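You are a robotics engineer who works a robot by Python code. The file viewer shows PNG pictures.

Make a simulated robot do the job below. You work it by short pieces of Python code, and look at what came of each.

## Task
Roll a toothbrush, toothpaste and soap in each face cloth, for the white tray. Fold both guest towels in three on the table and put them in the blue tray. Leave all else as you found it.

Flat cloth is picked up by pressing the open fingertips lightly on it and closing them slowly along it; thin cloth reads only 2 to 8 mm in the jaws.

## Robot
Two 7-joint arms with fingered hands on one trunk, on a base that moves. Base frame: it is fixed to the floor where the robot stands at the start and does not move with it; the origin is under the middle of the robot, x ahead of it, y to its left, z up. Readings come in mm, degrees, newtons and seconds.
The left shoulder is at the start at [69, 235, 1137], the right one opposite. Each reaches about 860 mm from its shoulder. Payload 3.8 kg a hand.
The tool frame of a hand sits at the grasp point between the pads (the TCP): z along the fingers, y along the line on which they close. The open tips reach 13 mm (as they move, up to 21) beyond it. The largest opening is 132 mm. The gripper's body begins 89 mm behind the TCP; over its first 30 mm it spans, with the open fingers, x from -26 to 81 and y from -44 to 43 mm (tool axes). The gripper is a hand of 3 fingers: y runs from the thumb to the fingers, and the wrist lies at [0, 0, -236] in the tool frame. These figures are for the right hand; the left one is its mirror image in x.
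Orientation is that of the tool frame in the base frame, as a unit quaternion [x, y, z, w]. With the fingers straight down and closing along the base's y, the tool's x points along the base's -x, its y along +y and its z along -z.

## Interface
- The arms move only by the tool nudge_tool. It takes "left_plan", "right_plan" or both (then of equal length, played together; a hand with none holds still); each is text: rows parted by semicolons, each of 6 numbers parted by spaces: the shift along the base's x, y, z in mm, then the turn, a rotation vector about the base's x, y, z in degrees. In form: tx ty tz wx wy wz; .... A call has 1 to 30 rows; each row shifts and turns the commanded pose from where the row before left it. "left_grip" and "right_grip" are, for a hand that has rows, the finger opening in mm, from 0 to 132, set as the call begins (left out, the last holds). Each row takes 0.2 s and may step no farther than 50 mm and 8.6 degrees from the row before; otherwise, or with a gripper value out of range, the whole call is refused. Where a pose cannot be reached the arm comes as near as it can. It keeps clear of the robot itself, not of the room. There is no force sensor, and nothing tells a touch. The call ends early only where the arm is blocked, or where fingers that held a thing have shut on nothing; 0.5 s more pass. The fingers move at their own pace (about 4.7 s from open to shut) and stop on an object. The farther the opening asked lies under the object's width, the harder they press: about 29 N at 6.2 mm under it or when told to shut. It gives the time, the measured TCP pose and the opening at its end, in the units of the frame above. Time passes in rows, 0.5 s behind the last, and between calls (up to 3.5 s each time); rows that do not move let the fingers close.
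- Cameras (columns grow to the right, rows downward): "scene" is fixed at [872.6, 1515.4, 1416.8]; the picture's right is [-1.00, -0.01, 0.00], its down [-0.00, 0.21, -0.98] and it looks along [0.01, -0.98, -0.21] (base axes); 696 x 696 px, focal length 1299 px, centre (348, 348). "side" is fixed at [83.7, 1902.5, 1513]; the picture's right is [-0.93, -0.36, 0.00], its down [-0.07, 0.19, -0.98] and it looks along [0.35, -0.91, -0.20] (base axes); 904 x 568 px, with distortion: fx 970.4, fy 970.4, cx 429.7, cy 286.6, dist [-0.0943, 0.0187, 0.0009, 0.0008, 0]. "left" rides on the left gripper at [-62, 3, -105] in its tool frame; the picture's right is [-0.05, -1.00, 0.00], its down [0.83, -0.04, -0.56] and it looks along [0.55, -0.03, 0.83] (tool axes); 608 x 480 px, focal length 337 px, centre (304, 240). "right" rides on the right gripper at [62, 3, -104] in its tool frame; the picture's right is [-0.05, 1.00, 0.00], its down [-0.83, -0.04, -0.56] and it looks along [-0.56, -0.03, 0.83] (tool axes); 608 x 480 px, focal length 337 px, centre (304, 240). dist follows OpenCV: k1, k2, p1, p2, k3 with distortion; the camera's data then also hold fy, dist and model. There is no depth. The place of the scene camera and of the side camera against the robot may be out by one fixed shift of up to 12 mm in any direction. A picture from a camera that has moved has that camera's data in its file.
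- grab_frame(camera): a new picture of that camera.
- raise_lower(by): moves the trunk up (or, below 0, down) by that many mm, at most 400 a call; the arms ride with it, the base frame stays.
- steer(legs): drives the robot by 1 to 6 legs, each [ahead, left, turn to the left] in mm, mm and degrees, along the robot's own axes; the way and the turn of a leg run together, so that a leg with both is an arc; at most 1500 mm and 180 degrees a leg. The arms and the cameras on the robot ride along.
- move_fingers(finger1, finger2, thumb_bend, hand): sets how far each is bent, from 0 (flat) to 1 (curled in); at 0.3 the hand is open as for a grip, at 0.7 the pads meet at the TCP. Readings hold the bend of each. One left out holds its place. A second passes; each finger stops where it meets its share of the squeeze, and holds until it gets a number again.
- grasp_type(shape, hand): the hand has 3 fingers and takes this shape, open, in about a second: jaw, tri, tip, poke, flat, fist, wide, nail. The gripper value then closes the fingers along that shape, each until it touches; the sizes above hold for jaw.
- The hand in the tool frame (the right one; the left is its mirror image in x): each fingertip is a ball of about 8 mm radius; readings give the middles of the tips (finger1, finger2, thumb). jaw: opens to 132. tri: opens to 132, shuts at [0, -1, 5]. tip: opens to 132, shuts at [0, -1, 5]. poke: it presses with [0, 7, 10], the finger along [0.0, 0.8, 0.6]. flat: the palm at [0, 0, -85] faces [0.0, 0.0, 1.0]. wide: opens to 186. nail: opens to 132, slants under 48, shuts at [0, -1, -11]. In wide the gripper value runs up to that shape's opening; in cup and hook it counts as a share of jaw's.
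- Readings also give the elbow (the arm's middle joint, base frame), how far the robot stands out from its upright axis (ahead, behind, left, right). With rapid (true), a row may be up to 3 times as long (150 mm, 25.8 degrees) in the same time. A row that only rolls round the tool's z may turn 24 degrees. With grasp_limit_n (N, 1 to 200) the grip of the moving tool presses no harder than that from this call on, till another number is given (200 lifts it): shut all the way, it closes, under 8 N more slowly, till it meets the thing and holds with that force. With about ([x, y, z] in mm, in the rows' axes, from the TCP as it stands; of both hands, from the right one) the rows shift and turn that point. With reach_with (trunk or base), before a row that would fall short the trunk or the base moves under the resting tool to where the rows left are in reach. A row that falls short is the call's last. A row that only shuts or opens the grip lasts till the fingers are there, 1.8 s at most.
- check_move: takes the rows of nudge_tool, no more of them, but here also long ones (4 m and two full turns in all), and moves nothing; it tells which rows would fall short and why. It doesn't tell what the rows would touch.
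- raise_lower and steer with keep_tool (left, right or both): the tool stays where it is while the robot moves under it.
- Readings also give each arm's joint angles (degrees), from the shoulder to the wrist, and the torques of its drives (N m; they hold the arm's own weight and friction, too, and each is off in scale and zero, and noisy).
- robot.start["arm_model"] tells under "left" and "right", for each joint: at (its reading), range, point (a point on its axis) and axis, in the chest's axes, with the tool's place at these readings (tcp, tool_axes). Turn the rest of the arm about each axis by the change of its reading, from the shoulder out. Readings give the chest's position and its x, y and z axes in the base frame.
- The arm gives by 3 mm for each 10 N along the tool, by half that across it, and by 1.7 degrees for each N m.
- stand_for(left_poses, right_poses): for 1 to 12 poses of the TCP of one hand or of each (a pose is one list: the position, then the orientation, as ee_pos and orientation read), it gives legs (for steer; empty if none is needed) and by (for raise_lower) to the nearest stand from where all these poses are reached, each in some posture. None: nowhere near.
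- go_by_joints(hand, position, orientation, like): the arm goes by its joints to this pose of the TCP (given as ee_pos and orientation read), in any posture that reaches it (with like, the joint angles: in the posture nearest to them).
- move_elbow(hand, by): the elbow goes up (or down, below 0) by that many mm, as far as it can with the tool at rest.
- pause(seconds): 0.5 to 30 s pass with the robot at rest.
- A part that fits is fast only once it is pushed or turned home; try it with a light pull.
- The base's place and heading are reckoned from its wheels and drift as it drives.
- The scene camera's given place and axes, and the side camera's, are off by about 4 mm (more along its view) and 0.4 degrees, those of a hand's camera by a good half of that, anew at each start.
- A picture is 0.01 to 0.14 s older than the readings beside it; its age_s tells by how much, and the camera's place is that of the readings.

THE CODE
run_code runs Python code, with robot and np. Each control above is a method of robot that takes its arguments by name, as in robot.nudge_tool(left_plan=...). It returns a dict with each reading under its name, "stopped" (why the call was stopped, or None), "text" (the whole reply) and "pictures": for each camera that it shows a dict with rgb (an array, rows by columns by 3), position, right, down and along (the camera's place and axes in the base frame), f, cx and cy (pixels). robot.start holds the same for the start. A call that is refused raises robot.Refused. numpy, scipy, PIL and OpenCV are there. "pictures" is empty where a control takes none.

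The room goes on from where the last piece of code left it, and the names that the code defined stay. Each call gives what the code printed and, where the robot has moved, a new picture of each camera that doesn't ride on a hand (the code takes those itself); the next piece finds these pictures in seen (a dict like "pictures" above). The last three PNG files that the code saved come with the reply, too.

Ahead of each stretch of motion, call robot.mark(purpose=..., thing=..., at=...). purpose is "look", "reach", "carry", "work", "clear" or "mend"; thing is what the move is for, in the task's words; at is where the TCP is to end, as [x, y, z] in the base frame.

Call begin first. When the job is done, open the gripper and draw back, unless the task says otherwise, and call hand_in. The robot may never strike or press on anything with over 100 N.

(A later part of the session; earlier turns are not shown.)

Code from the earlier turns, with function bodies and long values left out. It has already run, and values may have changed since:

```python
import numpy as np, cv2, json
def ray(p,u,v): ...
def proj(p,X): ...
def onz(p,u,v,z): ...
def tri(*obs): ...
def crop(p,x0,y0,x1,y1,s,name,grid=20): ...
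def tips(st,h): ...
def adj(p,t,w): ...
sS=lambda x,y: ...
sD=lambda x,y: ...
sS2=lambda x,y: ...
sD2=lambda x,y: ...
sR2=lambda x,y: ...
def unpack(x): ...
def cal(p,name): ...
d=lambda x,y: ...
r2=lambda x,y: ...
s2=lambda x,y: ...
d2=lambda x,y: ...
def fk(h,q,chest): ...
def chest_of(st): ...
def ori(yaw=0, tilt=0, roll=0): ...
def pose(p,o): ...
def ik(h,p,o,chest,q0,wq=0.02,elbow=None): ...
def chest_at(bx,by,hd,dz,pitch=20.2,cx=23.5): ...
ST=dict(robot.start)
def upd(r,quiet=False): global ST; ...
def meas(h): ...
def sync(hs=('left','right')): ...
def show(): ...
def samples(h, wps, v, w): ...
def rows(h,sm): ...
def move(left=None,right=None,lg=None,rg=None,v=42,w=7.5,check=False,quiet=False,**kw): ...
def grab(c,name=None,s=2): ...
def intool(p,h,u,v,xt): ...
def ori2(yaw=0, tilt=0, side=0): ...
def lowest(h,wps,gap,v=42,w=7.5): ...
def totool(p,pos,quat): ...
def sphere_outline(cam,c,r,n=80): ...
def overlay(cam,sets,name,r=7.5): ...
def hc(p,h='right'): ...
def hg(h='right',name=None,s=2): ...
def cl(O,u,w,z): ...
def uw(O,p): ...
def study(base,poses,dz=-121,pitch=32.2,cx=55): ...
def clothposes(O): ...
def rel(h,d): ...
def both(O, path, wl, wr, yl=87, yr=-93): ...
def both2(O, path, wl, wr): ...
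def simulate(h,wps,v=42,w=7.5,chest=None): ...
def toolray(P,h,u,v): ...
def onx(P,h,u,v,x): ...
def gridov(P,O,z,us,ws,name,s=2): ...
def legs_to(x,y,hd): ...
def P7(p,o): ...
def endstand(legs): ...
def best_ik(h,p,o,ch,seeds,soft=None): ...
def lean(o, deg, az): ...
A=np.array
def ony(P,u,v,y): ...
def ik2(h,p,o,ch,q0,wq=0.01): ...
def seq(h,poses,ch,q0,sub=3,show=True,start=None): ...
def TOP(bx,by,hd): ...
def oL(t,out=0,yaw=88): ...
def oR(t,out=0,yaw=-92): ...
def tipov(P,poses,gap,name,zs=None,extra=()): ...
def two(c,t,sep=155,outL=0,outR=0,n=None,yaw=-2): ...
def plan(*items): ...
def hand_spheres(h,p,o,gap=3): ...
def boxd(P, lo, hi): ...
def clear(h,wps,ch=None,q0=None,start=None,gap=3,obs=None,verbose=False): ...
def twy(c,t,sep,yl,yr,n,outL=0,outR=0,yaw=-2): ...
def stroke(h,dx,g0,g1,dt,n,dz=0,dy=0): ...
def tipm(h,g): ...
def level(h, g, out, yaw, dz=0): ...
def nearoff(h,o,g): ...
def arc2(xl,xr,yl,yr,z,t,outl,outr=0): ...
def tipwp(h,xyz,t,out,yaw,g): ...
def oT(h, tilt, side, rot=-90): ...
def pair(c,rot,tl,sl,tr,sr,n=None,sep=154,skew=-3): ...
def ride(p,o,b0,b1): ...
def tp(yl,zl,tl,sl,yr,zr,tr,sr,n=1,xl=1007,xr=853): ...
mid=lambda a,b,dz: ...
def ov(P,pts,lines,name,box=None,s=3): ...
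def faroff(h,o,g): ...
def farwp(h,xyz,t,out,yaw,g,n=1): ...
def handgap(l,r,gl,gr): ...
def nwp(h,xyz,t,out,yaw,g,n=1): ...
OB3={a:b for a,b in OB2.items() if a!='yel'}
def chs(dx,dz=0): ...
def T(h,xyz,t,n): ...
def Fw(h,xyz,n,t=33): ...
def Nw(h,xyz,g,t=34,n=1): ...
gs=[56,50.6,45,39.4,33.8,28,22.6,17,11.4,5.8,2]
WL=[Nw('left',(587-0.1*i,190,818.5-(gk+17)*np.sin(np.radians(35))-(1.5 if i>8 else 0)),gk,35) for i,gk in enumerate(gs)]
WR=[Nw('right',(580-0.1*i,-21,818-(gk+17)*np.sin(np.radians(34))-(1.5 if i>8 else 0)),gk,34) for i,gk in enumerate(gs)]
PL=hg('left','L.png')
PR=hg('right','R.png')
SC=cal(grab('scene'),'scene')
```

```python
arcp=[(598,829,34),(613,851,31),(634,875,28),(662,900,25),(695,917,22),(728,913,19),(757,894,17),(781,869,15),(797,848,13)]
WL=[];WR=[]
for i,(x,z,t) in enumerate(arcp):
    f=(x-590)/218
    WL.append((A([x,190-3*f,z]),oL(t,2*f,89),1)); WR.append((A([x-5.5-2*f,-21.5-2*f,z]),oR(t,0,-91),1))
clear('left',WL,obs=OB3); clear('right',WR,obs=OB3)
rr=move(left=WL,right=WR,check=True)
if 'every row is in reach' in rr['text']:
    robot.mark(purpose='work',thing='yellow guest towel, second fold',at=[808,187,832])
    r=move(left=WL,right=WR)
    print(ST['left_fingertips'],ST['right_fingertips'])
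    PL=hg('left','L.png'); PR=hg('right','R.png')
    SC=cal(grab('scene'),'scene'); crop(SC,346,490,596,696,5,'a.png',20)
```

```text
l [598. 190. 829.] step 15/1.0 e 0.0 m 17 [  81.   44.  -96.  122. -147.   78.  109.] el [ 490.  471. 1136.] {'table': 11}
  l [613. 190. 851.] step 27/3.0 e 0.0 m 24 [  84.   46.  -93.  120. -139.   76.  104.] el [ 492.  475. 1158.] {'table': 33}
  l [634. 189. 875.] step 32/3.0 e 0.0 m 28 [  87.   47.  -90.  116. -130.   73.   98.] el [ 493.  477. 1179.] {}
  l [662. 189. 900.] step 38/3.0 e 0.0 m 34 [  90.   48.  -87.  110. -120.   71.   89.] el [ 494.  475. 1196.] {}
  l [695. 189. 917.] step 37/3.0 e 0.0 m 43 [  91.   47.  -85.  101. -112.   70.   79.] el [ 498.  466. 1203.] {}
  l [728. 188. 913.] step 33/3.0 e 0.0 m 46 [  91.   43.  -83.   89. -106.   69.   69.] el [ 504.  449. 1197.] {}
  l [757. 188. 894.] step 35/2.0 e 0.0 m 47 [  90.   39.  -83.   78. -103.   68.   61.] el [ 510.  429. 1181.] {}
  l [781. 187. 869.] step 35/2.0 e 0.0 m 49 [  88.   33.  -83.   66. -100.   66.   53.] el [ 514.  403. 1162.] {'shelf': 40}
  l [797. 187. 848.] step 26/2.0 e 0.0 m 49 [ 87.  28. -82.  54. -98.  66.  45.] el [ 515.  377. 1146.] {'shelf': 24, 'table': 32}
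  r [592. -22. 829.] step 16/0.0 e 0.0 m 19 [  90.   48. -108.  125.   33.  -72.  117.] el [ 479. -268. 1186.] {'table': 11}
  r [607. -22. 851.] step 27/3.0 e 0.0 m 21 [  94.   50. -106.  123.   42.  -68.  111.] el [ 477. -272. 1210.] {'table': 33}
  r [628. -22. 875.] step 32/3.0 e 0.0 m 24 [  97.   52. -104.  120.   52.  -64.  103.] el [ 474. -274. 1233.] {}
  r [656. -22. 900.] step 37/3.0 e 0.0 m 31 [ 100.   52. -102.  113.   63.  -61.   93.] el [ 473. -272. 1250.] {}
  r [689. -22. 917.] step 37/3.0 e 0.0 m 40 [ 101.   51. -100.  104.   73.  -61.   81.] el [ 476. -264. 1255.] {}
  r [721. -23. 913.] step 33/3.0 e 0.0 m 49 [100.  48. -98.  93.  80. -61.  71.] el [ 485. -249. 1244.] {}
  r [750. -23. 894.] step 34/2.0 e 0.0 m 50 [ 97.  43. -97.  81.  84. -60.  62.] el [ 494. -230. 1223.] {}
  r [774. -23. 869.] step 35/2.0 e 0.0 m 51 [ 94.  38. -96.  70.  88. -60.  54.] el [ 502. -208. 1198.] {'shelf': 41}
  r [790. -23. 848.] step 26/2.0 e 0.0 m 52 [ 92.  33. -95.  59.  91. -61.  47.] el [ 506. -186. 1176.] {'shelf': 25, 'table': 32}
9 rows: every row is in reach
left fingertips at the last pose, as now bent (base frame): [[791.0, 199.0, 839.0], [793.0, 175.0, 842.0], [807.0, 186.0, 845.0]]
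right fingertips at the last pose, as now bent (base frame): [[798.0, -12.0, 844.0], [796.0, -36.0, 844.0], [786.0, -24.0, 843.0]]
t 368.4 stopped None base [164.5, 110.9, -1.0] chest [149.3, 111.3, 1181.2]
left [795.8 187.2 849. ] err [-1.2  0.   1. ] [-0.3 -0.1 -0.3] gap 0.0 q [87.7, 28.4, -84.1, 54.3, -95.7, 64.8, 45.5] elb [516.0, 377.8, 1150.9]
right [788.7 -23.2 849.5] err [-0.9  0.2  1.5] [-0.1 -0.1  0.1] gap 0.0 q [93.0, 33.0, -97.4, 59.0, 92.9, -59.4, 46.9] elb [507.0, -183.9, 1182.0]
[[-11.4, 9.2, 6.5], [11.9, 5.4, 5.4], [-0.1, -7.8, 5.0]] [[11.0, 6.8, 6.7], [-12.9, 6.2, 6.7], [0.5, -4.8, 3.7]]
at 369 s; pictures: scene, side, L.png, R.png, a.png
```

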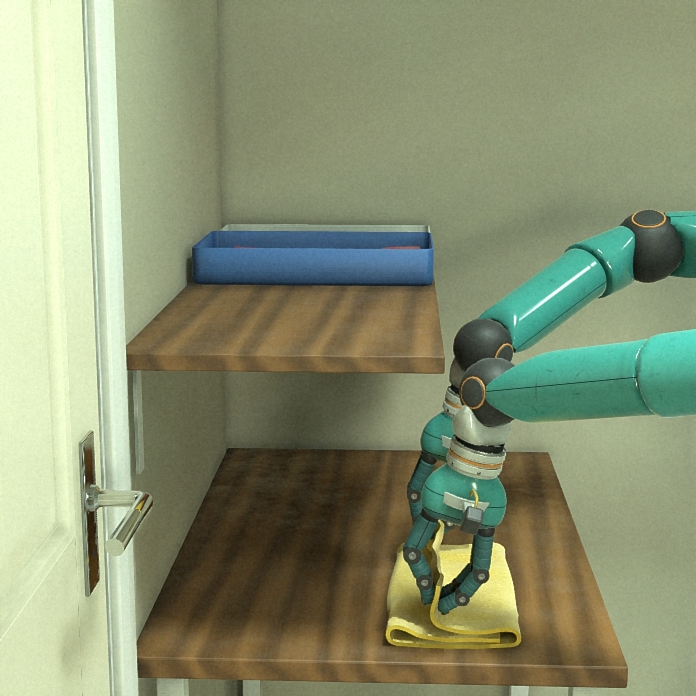

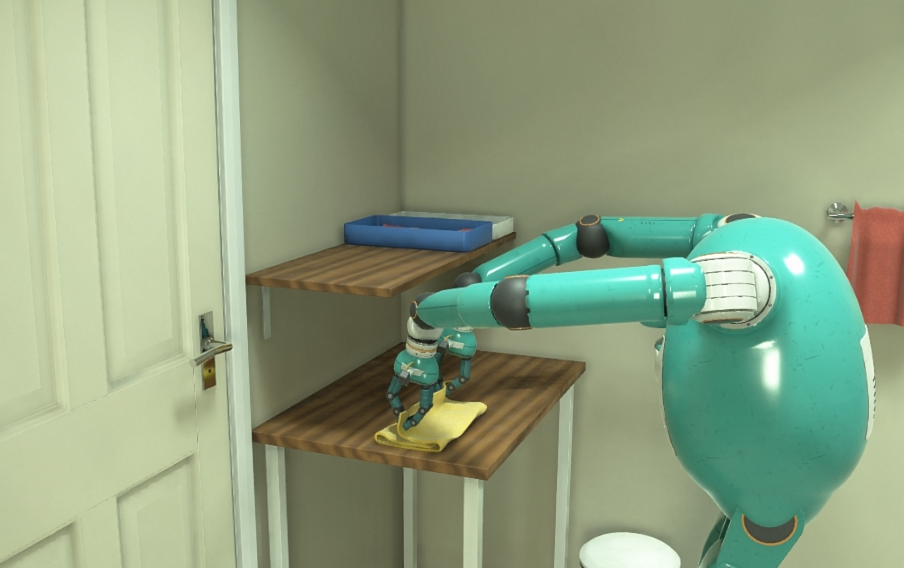

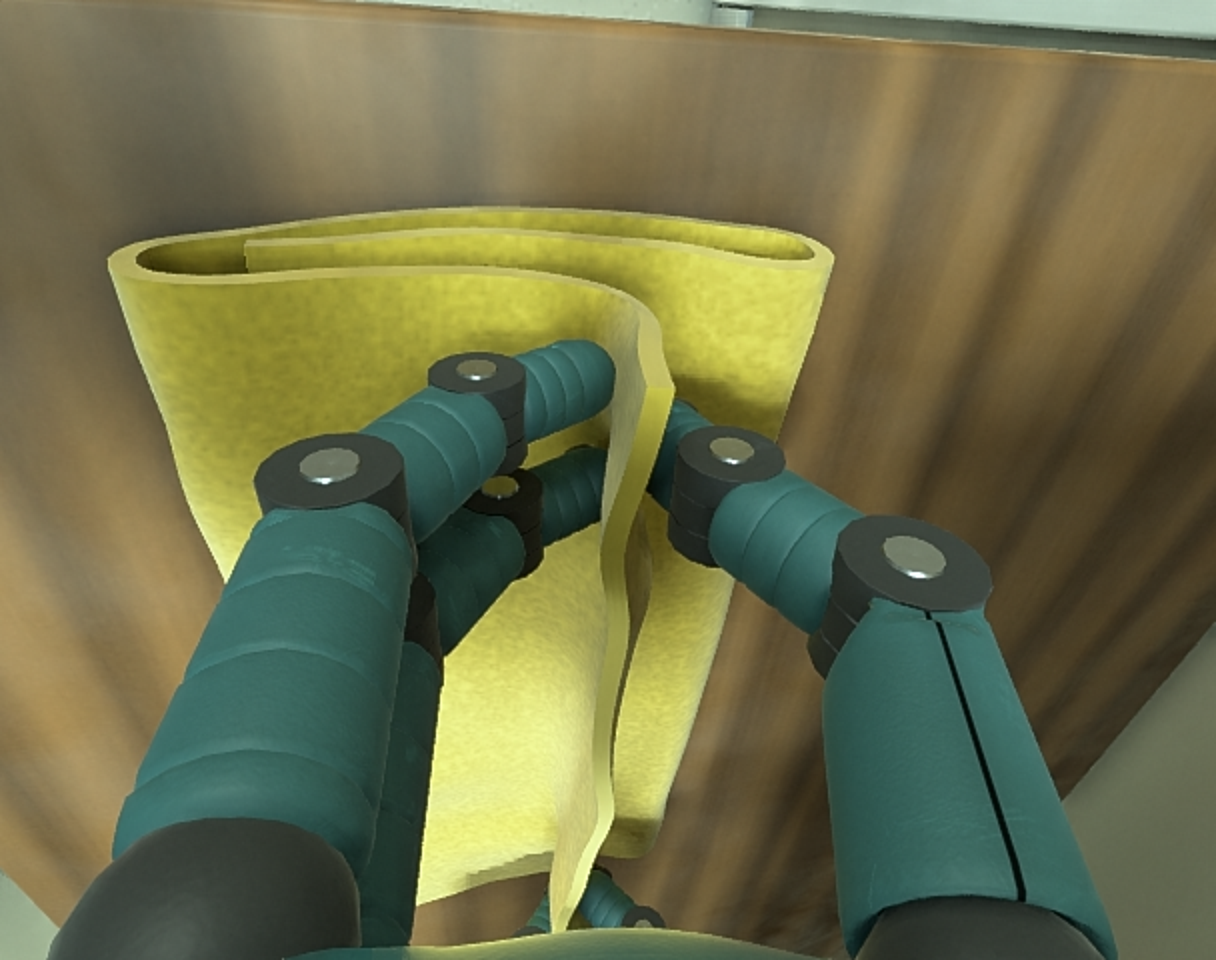

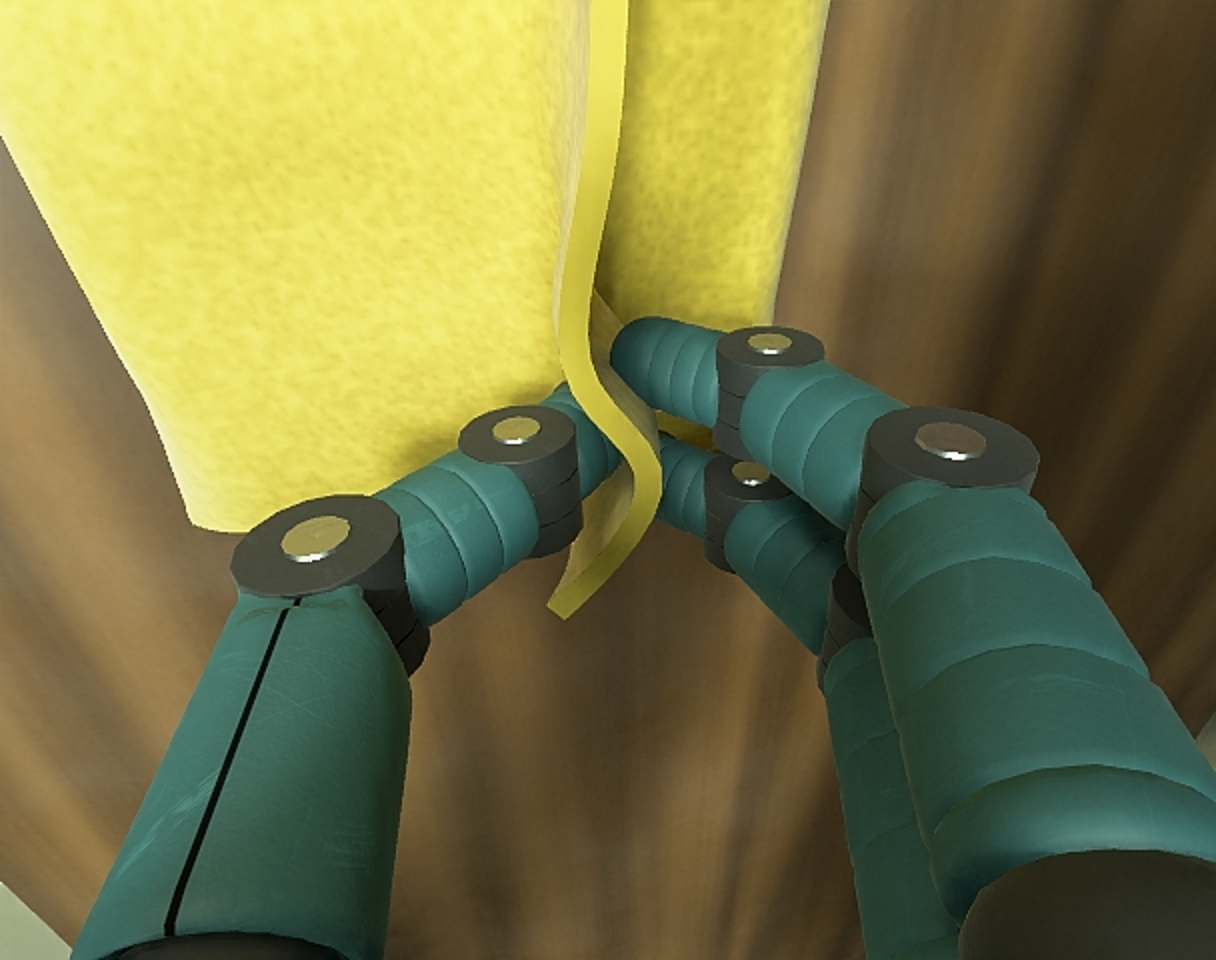

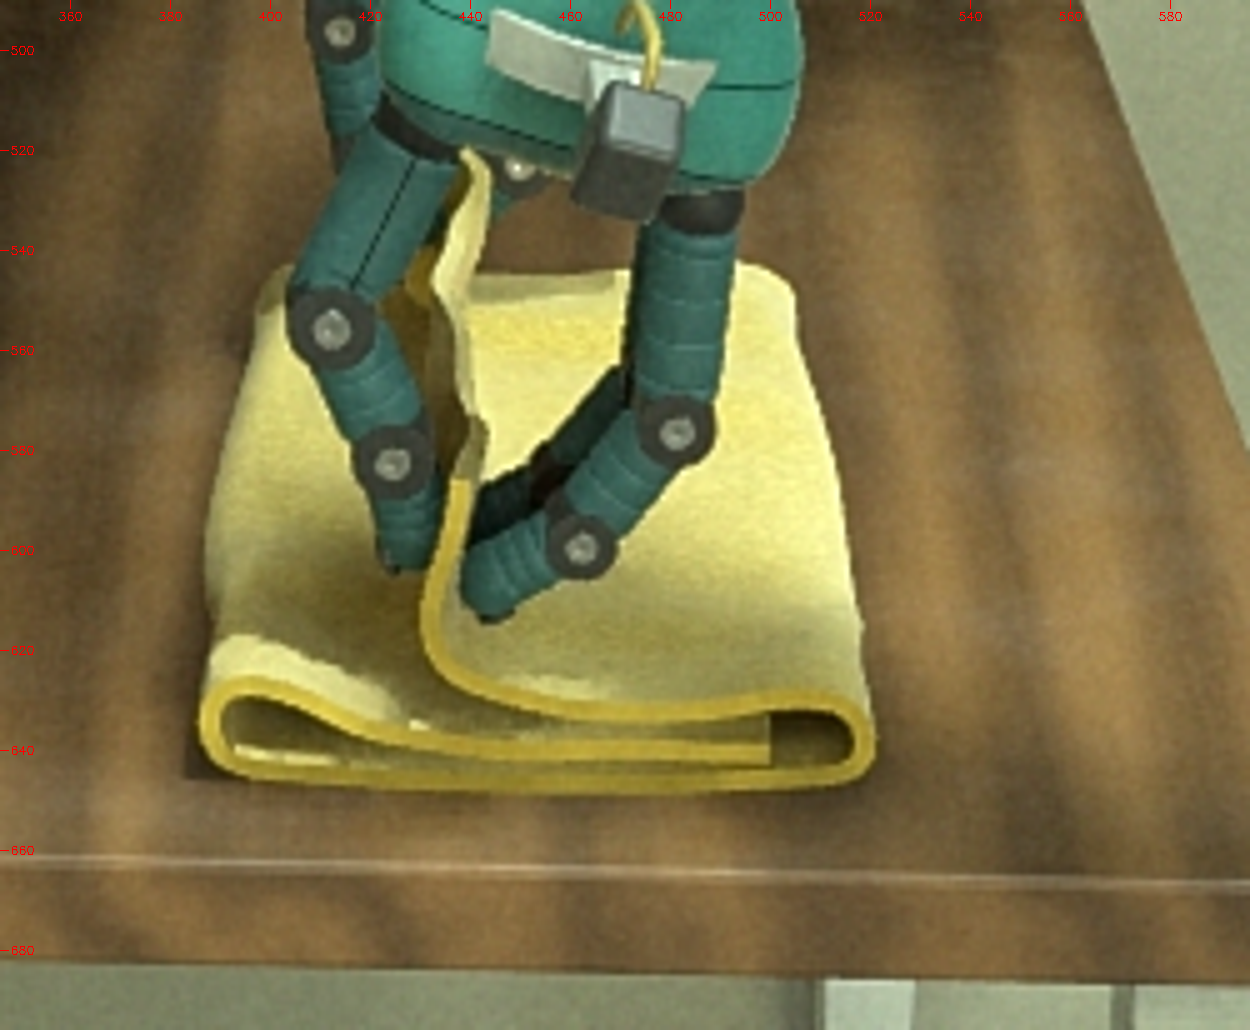

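```python
WL=[(A([807,187,840.]),oL(13,2,89),1),(A([815,187,834.]),oL(13,2,89),1)]
WR=[(A([797,-23,840.]),oR(13,0,-91),1),(A([803,-23,833.]),oR(13,0,-91),1)]
seq=[(12,0,0,14),(18,3,2,17),(24,8,5,20),(29,14,10,23),(35,18,19,26),(40,12,32,28)]
nl=WL[-1][0]+nearoff('left',WL[-1][1],0); nr=WR[-1][0]+nearoff('right',WR[-1][1],0); print(nl,nr)
XL=[tipwp('left',nl+[dx,0,dz],t,2,89,gk) for gk,dx,dz,t in seq]; XR=[tipwp('right',nr+[dx,0,dz],t,0,-91,gk) for gk,dx,dz,t in seq]
XL+=[tipwp('left',(775,178,866),24,3,88,42)[:2]+(2,),tipwp('left',(715,165,855),12,5,87,42)[:2]+(2,)]
XR+=[tipwp('right',(765,-12,866),24,2,-92,42)[:2]+(2,),tipwp('right',(706,2,855),12,4,-93,42)[:2]+(2,)]
clear('left',WL+XL,gap=30,obs=OB3); clear('right',WR+XR,gap=30,obs=OB3)
rr=move(left=WL+XL,right=WR+XR,check=True)
```

```text
[808.4 186.9 826.9] [795.7 -22.9 826.9]
  l [807. 187. 840.] step 13/0.1 e 0.0 m 46 [ 87.  25. -84.  48. -95.  64.  42.] el [ 515.  362. 1143.] {'shelf': 22, 'table': 20}
  l [815. 187. 834.] step 10/0.0 e 0.0 m 40 [ 87.  23. -83.  42. -94.  64.  38.] el [ 514.  348. 1137.] {'shelf': 21, 'table': 14}
  l [821. 187. 836.] step 6/1.0 e 0.0 m 39 [ 87.  22. -83.  41. -95.  63.  38.] el [ 514.  346. 1137.] {'shelf': 20, 'table': 16}
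  l [826. 187. 839.] step 6/3.0 e 0.0 m 43 [ 87.  24. -84.  45. -97.  61.  41.] el [ 515.  356. 1140.] {'shelf': 23, 'table': 18}
  l [833. 187. 844.] step 9/3.0 e 0.0 m 46 [  87.   25.  -85.   48. -100.   58.   44.] el [ 515.  362. 1143.] {'shelf': 26, 'table': 22}
  l [841. 187. 851.] step 10/3.0 e 0.0 m 48 [  88.   27.  -86.   50. -102.   56.   47.] el [ 515.  368. 1146.] {'shelf': 27, 'table': 28}
  l [847. 187. 862.] step 13/3.0 e 0.0 m 51 [  88.   28.  -86.   54. -105.   55.   51.] el [ 516.  376. 1153.] {'shelf': 27, 'table': 38}
  l [843. 187. 877.] step 16/2.0 e 0.0 m 54 [  89.   31.  -87.   60. -108.   55.   56.] el [ 515.  390. 1163.] {'shelf': 32}
  l [799. 177. 883.] step 22/2.1 e 0.0 m 56 [  90.   35.  -87.   71. -107.   59.   60.] el [ 513.  410. 1176.] {'shelf': 43}
  l [742. 164. 867.] step 30/6.0 e 0.0 m 50 [ 89.  35. -85.  74. -97.  65.  56.] el [ 512.  413. 1170.] {}
  r [797. -23. 840.] step 11/0.0 e 0.0 m 50 [ 92.  31. -97.  54.  94. -59.  44.] el [ 507. -174. 1172.] {'shelf': 24, 'table': 21}
  r [803. -23. 833.] step 9/0.0 e 0.0 m 48 [ 91.  29. -97.  50.  94. -59.  42.] el [ 508. -166. 1164.] {'shelf': 25, 'table': 14}
  r [809. -23. 835.] step 6/1.0 e 0.0 m 47 [ 91.  29. -97.  49.  94. -58.  42.] el [ 508. -164. 1163.] {'shelf': 24, 'table': 15}
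  r [814. -23. 838.] step 7/3.0 e 0.0 m 49 [ 91.  30. -98.  53.  91. -56.  45.] el [ 508. -170. 1168.] {'shelf': 28, 'table': 18}
  r [821. -23. 843.] step 9/3.0 e 0.0 m 48 [ 92.  31. -99.  55.  88. -53.  48.] el [ 508. -174. 1172.] {'shelf': 30, 'table': 21}
  r [829. -23. 850.] step 10/3.0 e 0.0 m 47 [  93.   31. -100.   57.   85.  -51.   52.] el [ 507. -177. 1177.] {'shelf': 31, 'table': 27}
  r [835. -23. 861.] step 13/3.0 e 0.0 m 47 [  94.   33. -100.   60.   82.  -49.   56.] el [ 507. -182. 1186.] {'shelf': 32, 'table': 38}
  r [831. -23. 876.] step 16/2.0 e 0.0 m 46 [  96.   35. -101.   66.   79.  -49.   61.] el [ 505. -193. 1199.] {'shelf': 37}
  r [790. -13. 882.] step 21/2.3 e 0.0 m 46 [  97.   40. -101.   76.   80.  -51.   65.] el [ 500. -213. 1215.] {}
  r [734.   0. 865.] step 30/6.2 e 0.0 m 49 [ 95.  40. -98.  78.  91. -57.  60.] el [ 498. -219. 1208.] {}
12 rows: every row is in reach
left fingertips at the last pose, as now bent (base frame): [[735.0, 175.0, 858.0], [737.0, 151.0, 861.0], [750.0, 163.0, 864.0]]
right fingertips at the last pose, as now bent (base frame): [[742.0, 12.0, 862.0], [741.0, -12.0, 860.0], [730.0, 0.0, 861.0]]
at 369 s; pictures: scene, side
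```

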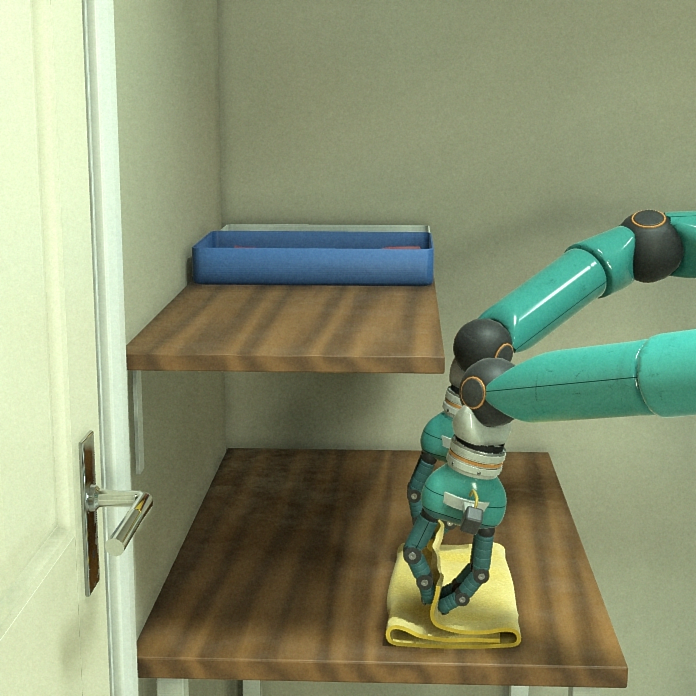

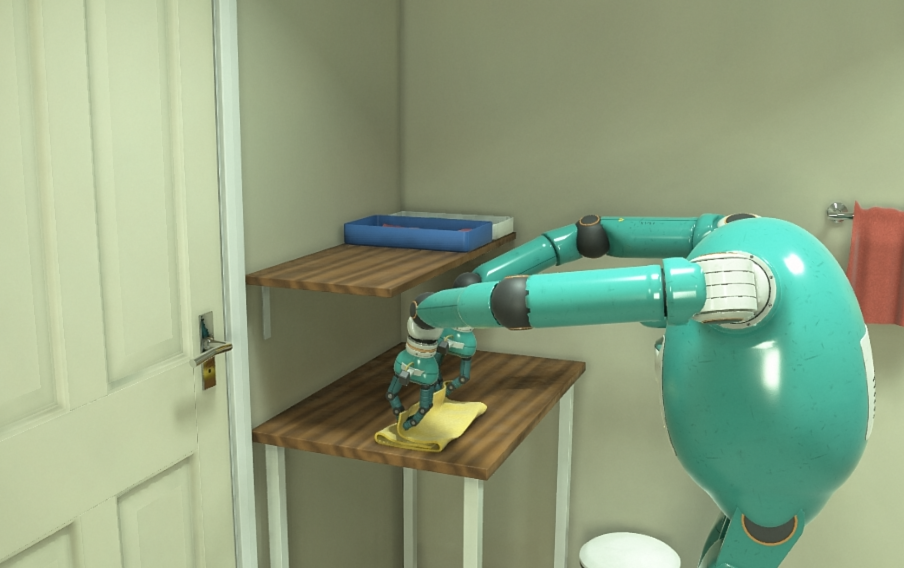

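```python
r=move(left=WL,right=WR)
robot.mark(purpose='clear',thing='yellow guest towel, second fold',at=[843,187,877])
r=move(left=XL[:6],right=XR[:6],lg=42,rg=42)
PL=hg('left','L.png'); PR=hg('right','R.png')
SC=cal(grab('scene'),'scene'); crop(SC,346,490,596,696,5,'a.png',20)
```

```text
t 369.9 stopped None base [164.5, 110.9, -1.0] chest [149.7, 111.2, 1181.1]
left [814.3 186.8 834.5] err [-0.7 -0.2  0.5] [-0.2 -0.1 -0.3] gap 0.0 q [86.9, 23.2, -83.2, 43.0, -94.2, 63.8, 38.7] elb [515.1, 351.2, 1137.9]
right [802.5 -23.7 833.5] err [-0.5 -0.7  0.5] [-0.2 -0.1  0.1] gap 0.0 q [90.9, 29.2, -96.4, 51.1, 93.7, -59.1, 42.4] elb [508.0, -166.9, 1163.9]
t 372.2 stopped None base [164.5, 110.9, -1.0] chest [150.0, 111.6, 1180.9]
left [842.  186.3 877.4] err [-0.6 -0.5  0.5] [-0.1  0.1 -0.2] gap 42.7 q [89.6, 31.5, -87.2, 60.5, -107.8, 54.4, 55.9] elb [516.1, 390.9, 1164.9]
right [831.2 -24.2 877.5] err [ 0.4 -1.   1.4] [-0.1  0.2  0.1] gap 43.7 q [96.7, 35.4, -102.7, 65.7, 79.7, -48.6, 60.7] elb [506.1, -192.1, 1204.0]
at 372 s; pictures: scene, side, L.png, R.png, a.png
```

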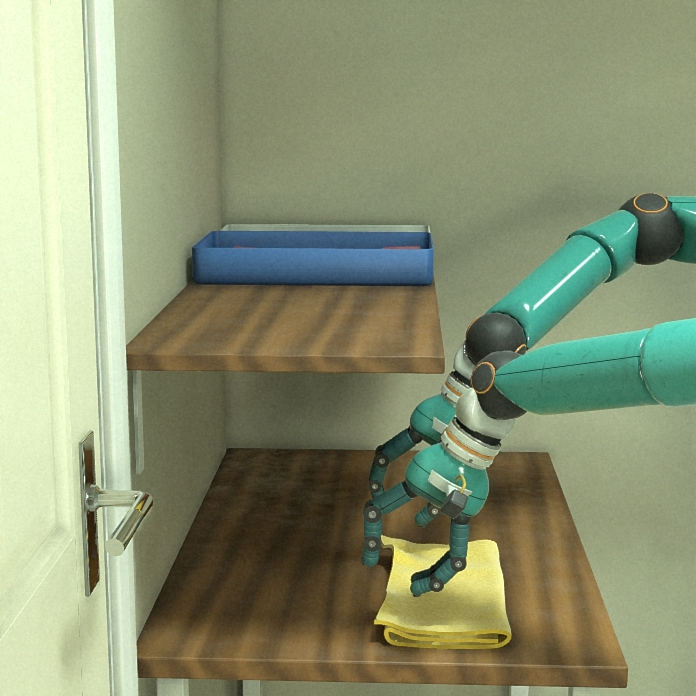

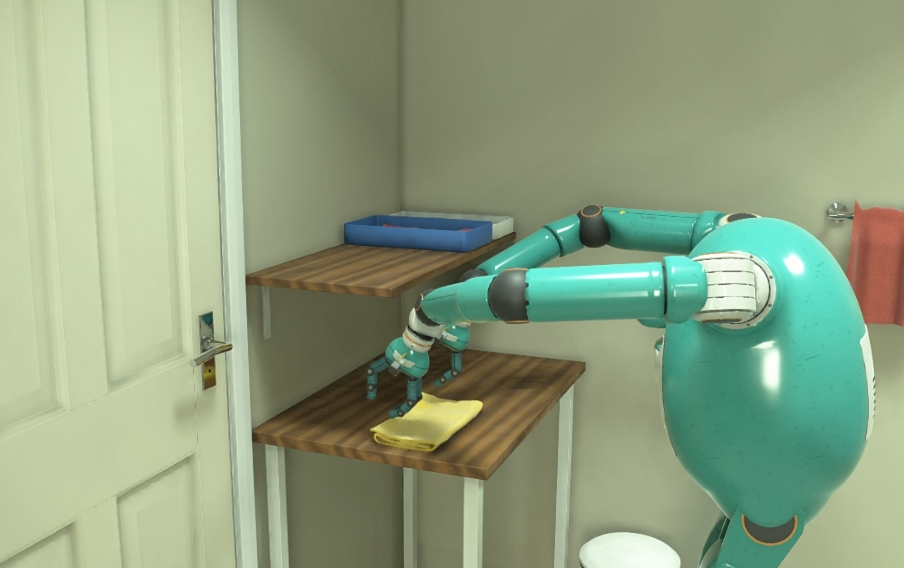

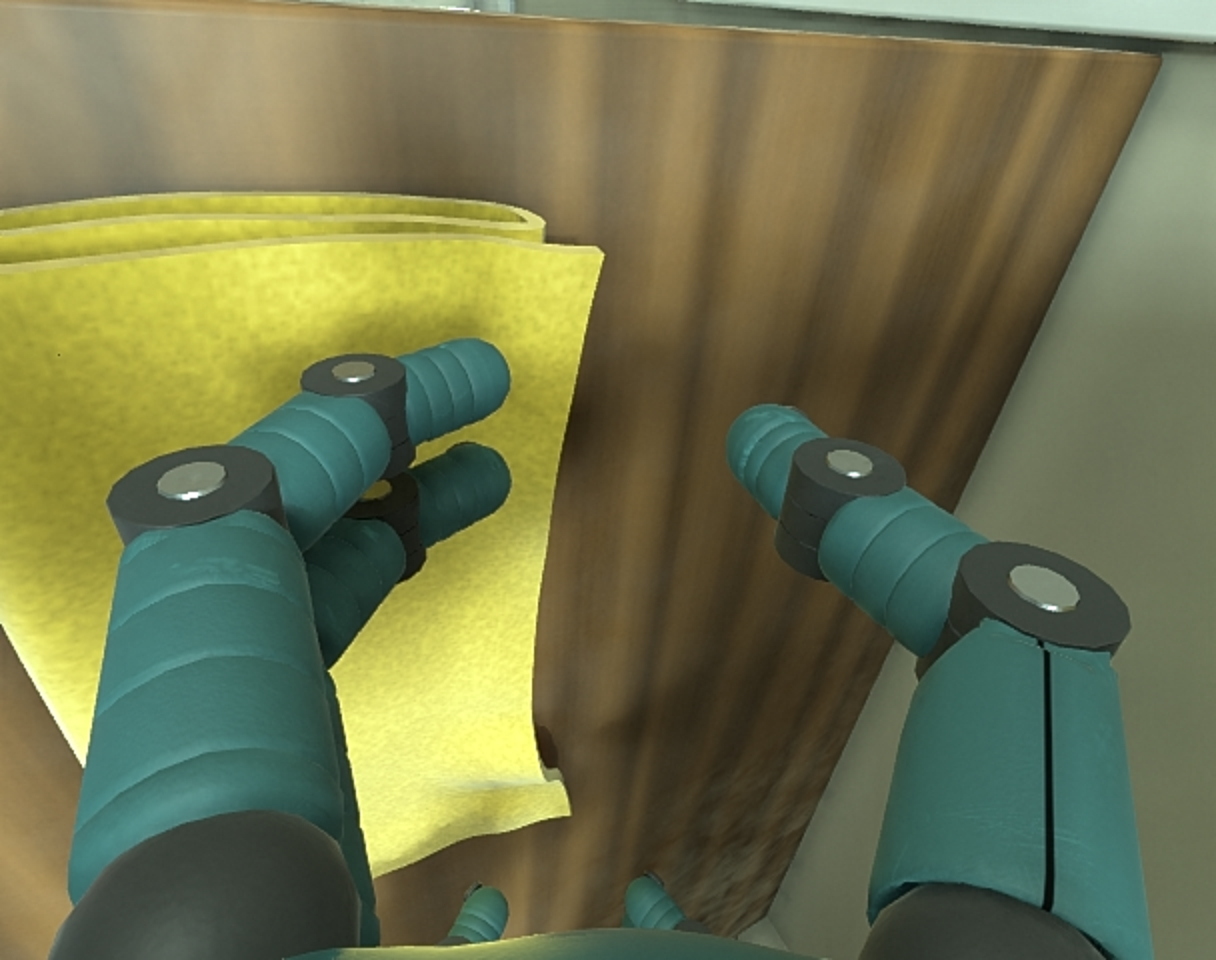

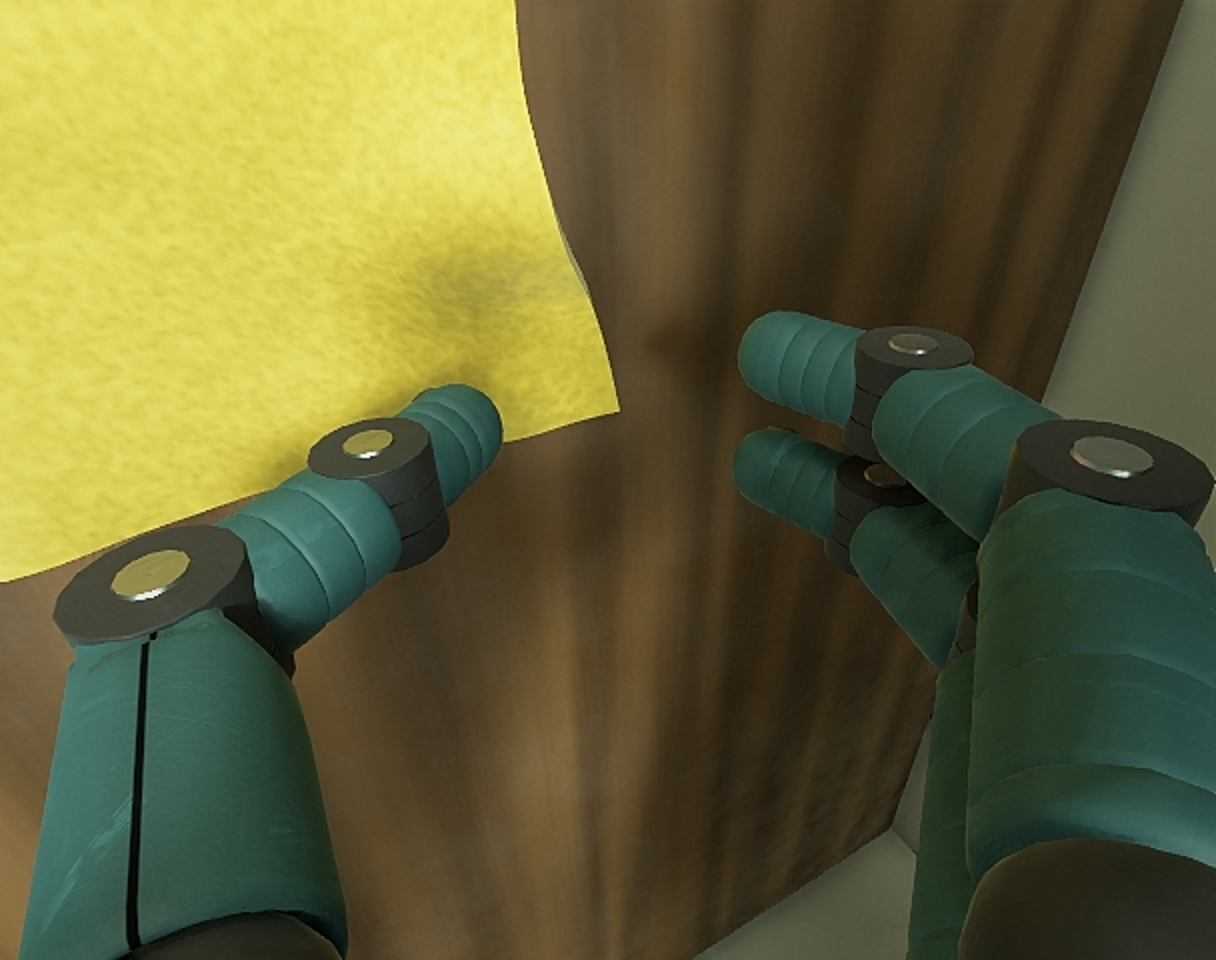

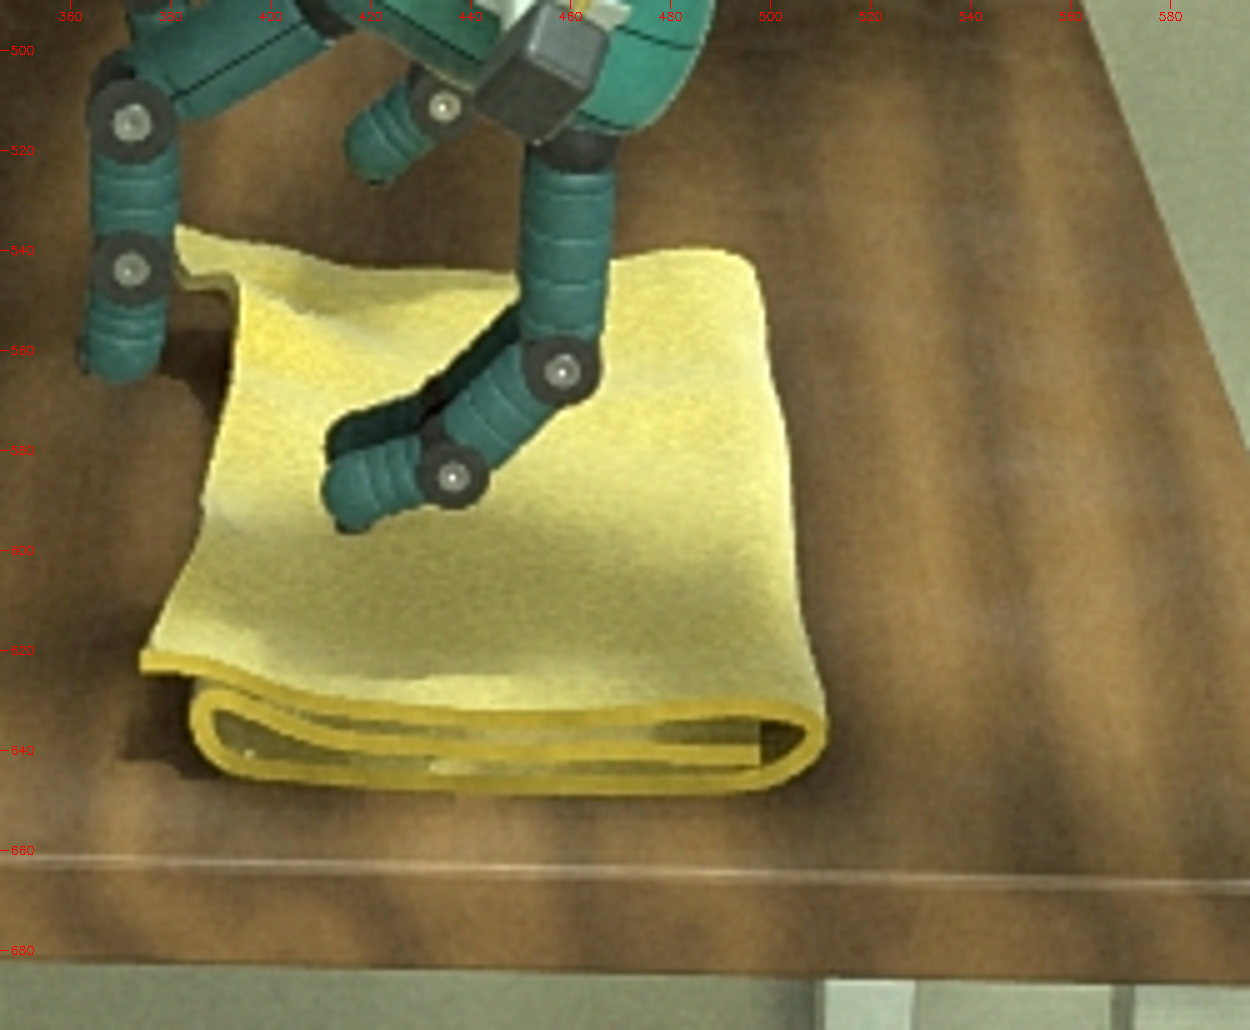

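```python
robot.mark(purpose='reach',thing='folded yellow guest towel',at=[735,161,817])
XL2=[tipwp('left',(775,177,864),22,3,88,42)[:2]+(2,),tipwp('left',(712,162,846),11,4,87,42)[:2]+(2,)]
XR2=[tipwp('right',(766,-11,864),22,2,-92,42)[:2]+(2,),tipwp('right',(705,7,846),11,3,-93,42)[:2]+(2,)]
r=move(left=XL2,right=XR2)
PL=hg('left','L.png'); PR=hg('right','R.png')
SC=cal(grab('scene'),'scene'); crop(SC,346,490,596,696,5,'a.png',20)
for h,o_,y_ in (('left',4,87),('right',3,-93)): print(level(h,42,o_,y_,9))
```

```text
t 373.6 stopped None base [164.5, 110.9, -1.0] chest [150.0, 111.7, 1180.8]
left [738.9 160.8 857.9] err [-0.5 -0.1  0.6] [ 0.2 -0.1 -0.2] gap 42.7 q [88.9, 33.8, -85.3, 72.4, -97.1, 65.8, 56.5] elb [514.1, 405.1, 1165.0]
right [732.7   4.6 857.1] err [-0.4 -0.7  1.3] [ 0.  -0.1  0.2] gap 43.5 q [96.1, 38.7, -99.6, 76.7, 92.1, -57.2, 60.5] elb [502.0, -208.7, 1207.0]
(7.555452915944091, Rotation.from_matrix(array([[-0.1, -1. ,  0.1],
                            [-1. ,  0.1, -0.1],
                            [ 0.1, -0.1, -1. ]])), array([-28. ,   1.1,  -9.7]))
(10.92762887024411, Rotation.from_matrix(array([[ 0. ,  1. ,  0.2],
                            [ 1. , -0.1,  0. ],
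                            [ 0.1,  0.2, -1. ]])), array([-28.1,   1.7,  -9.7]))
at 374 s; pictures: scene, side, L.png, R.png, a.png
```

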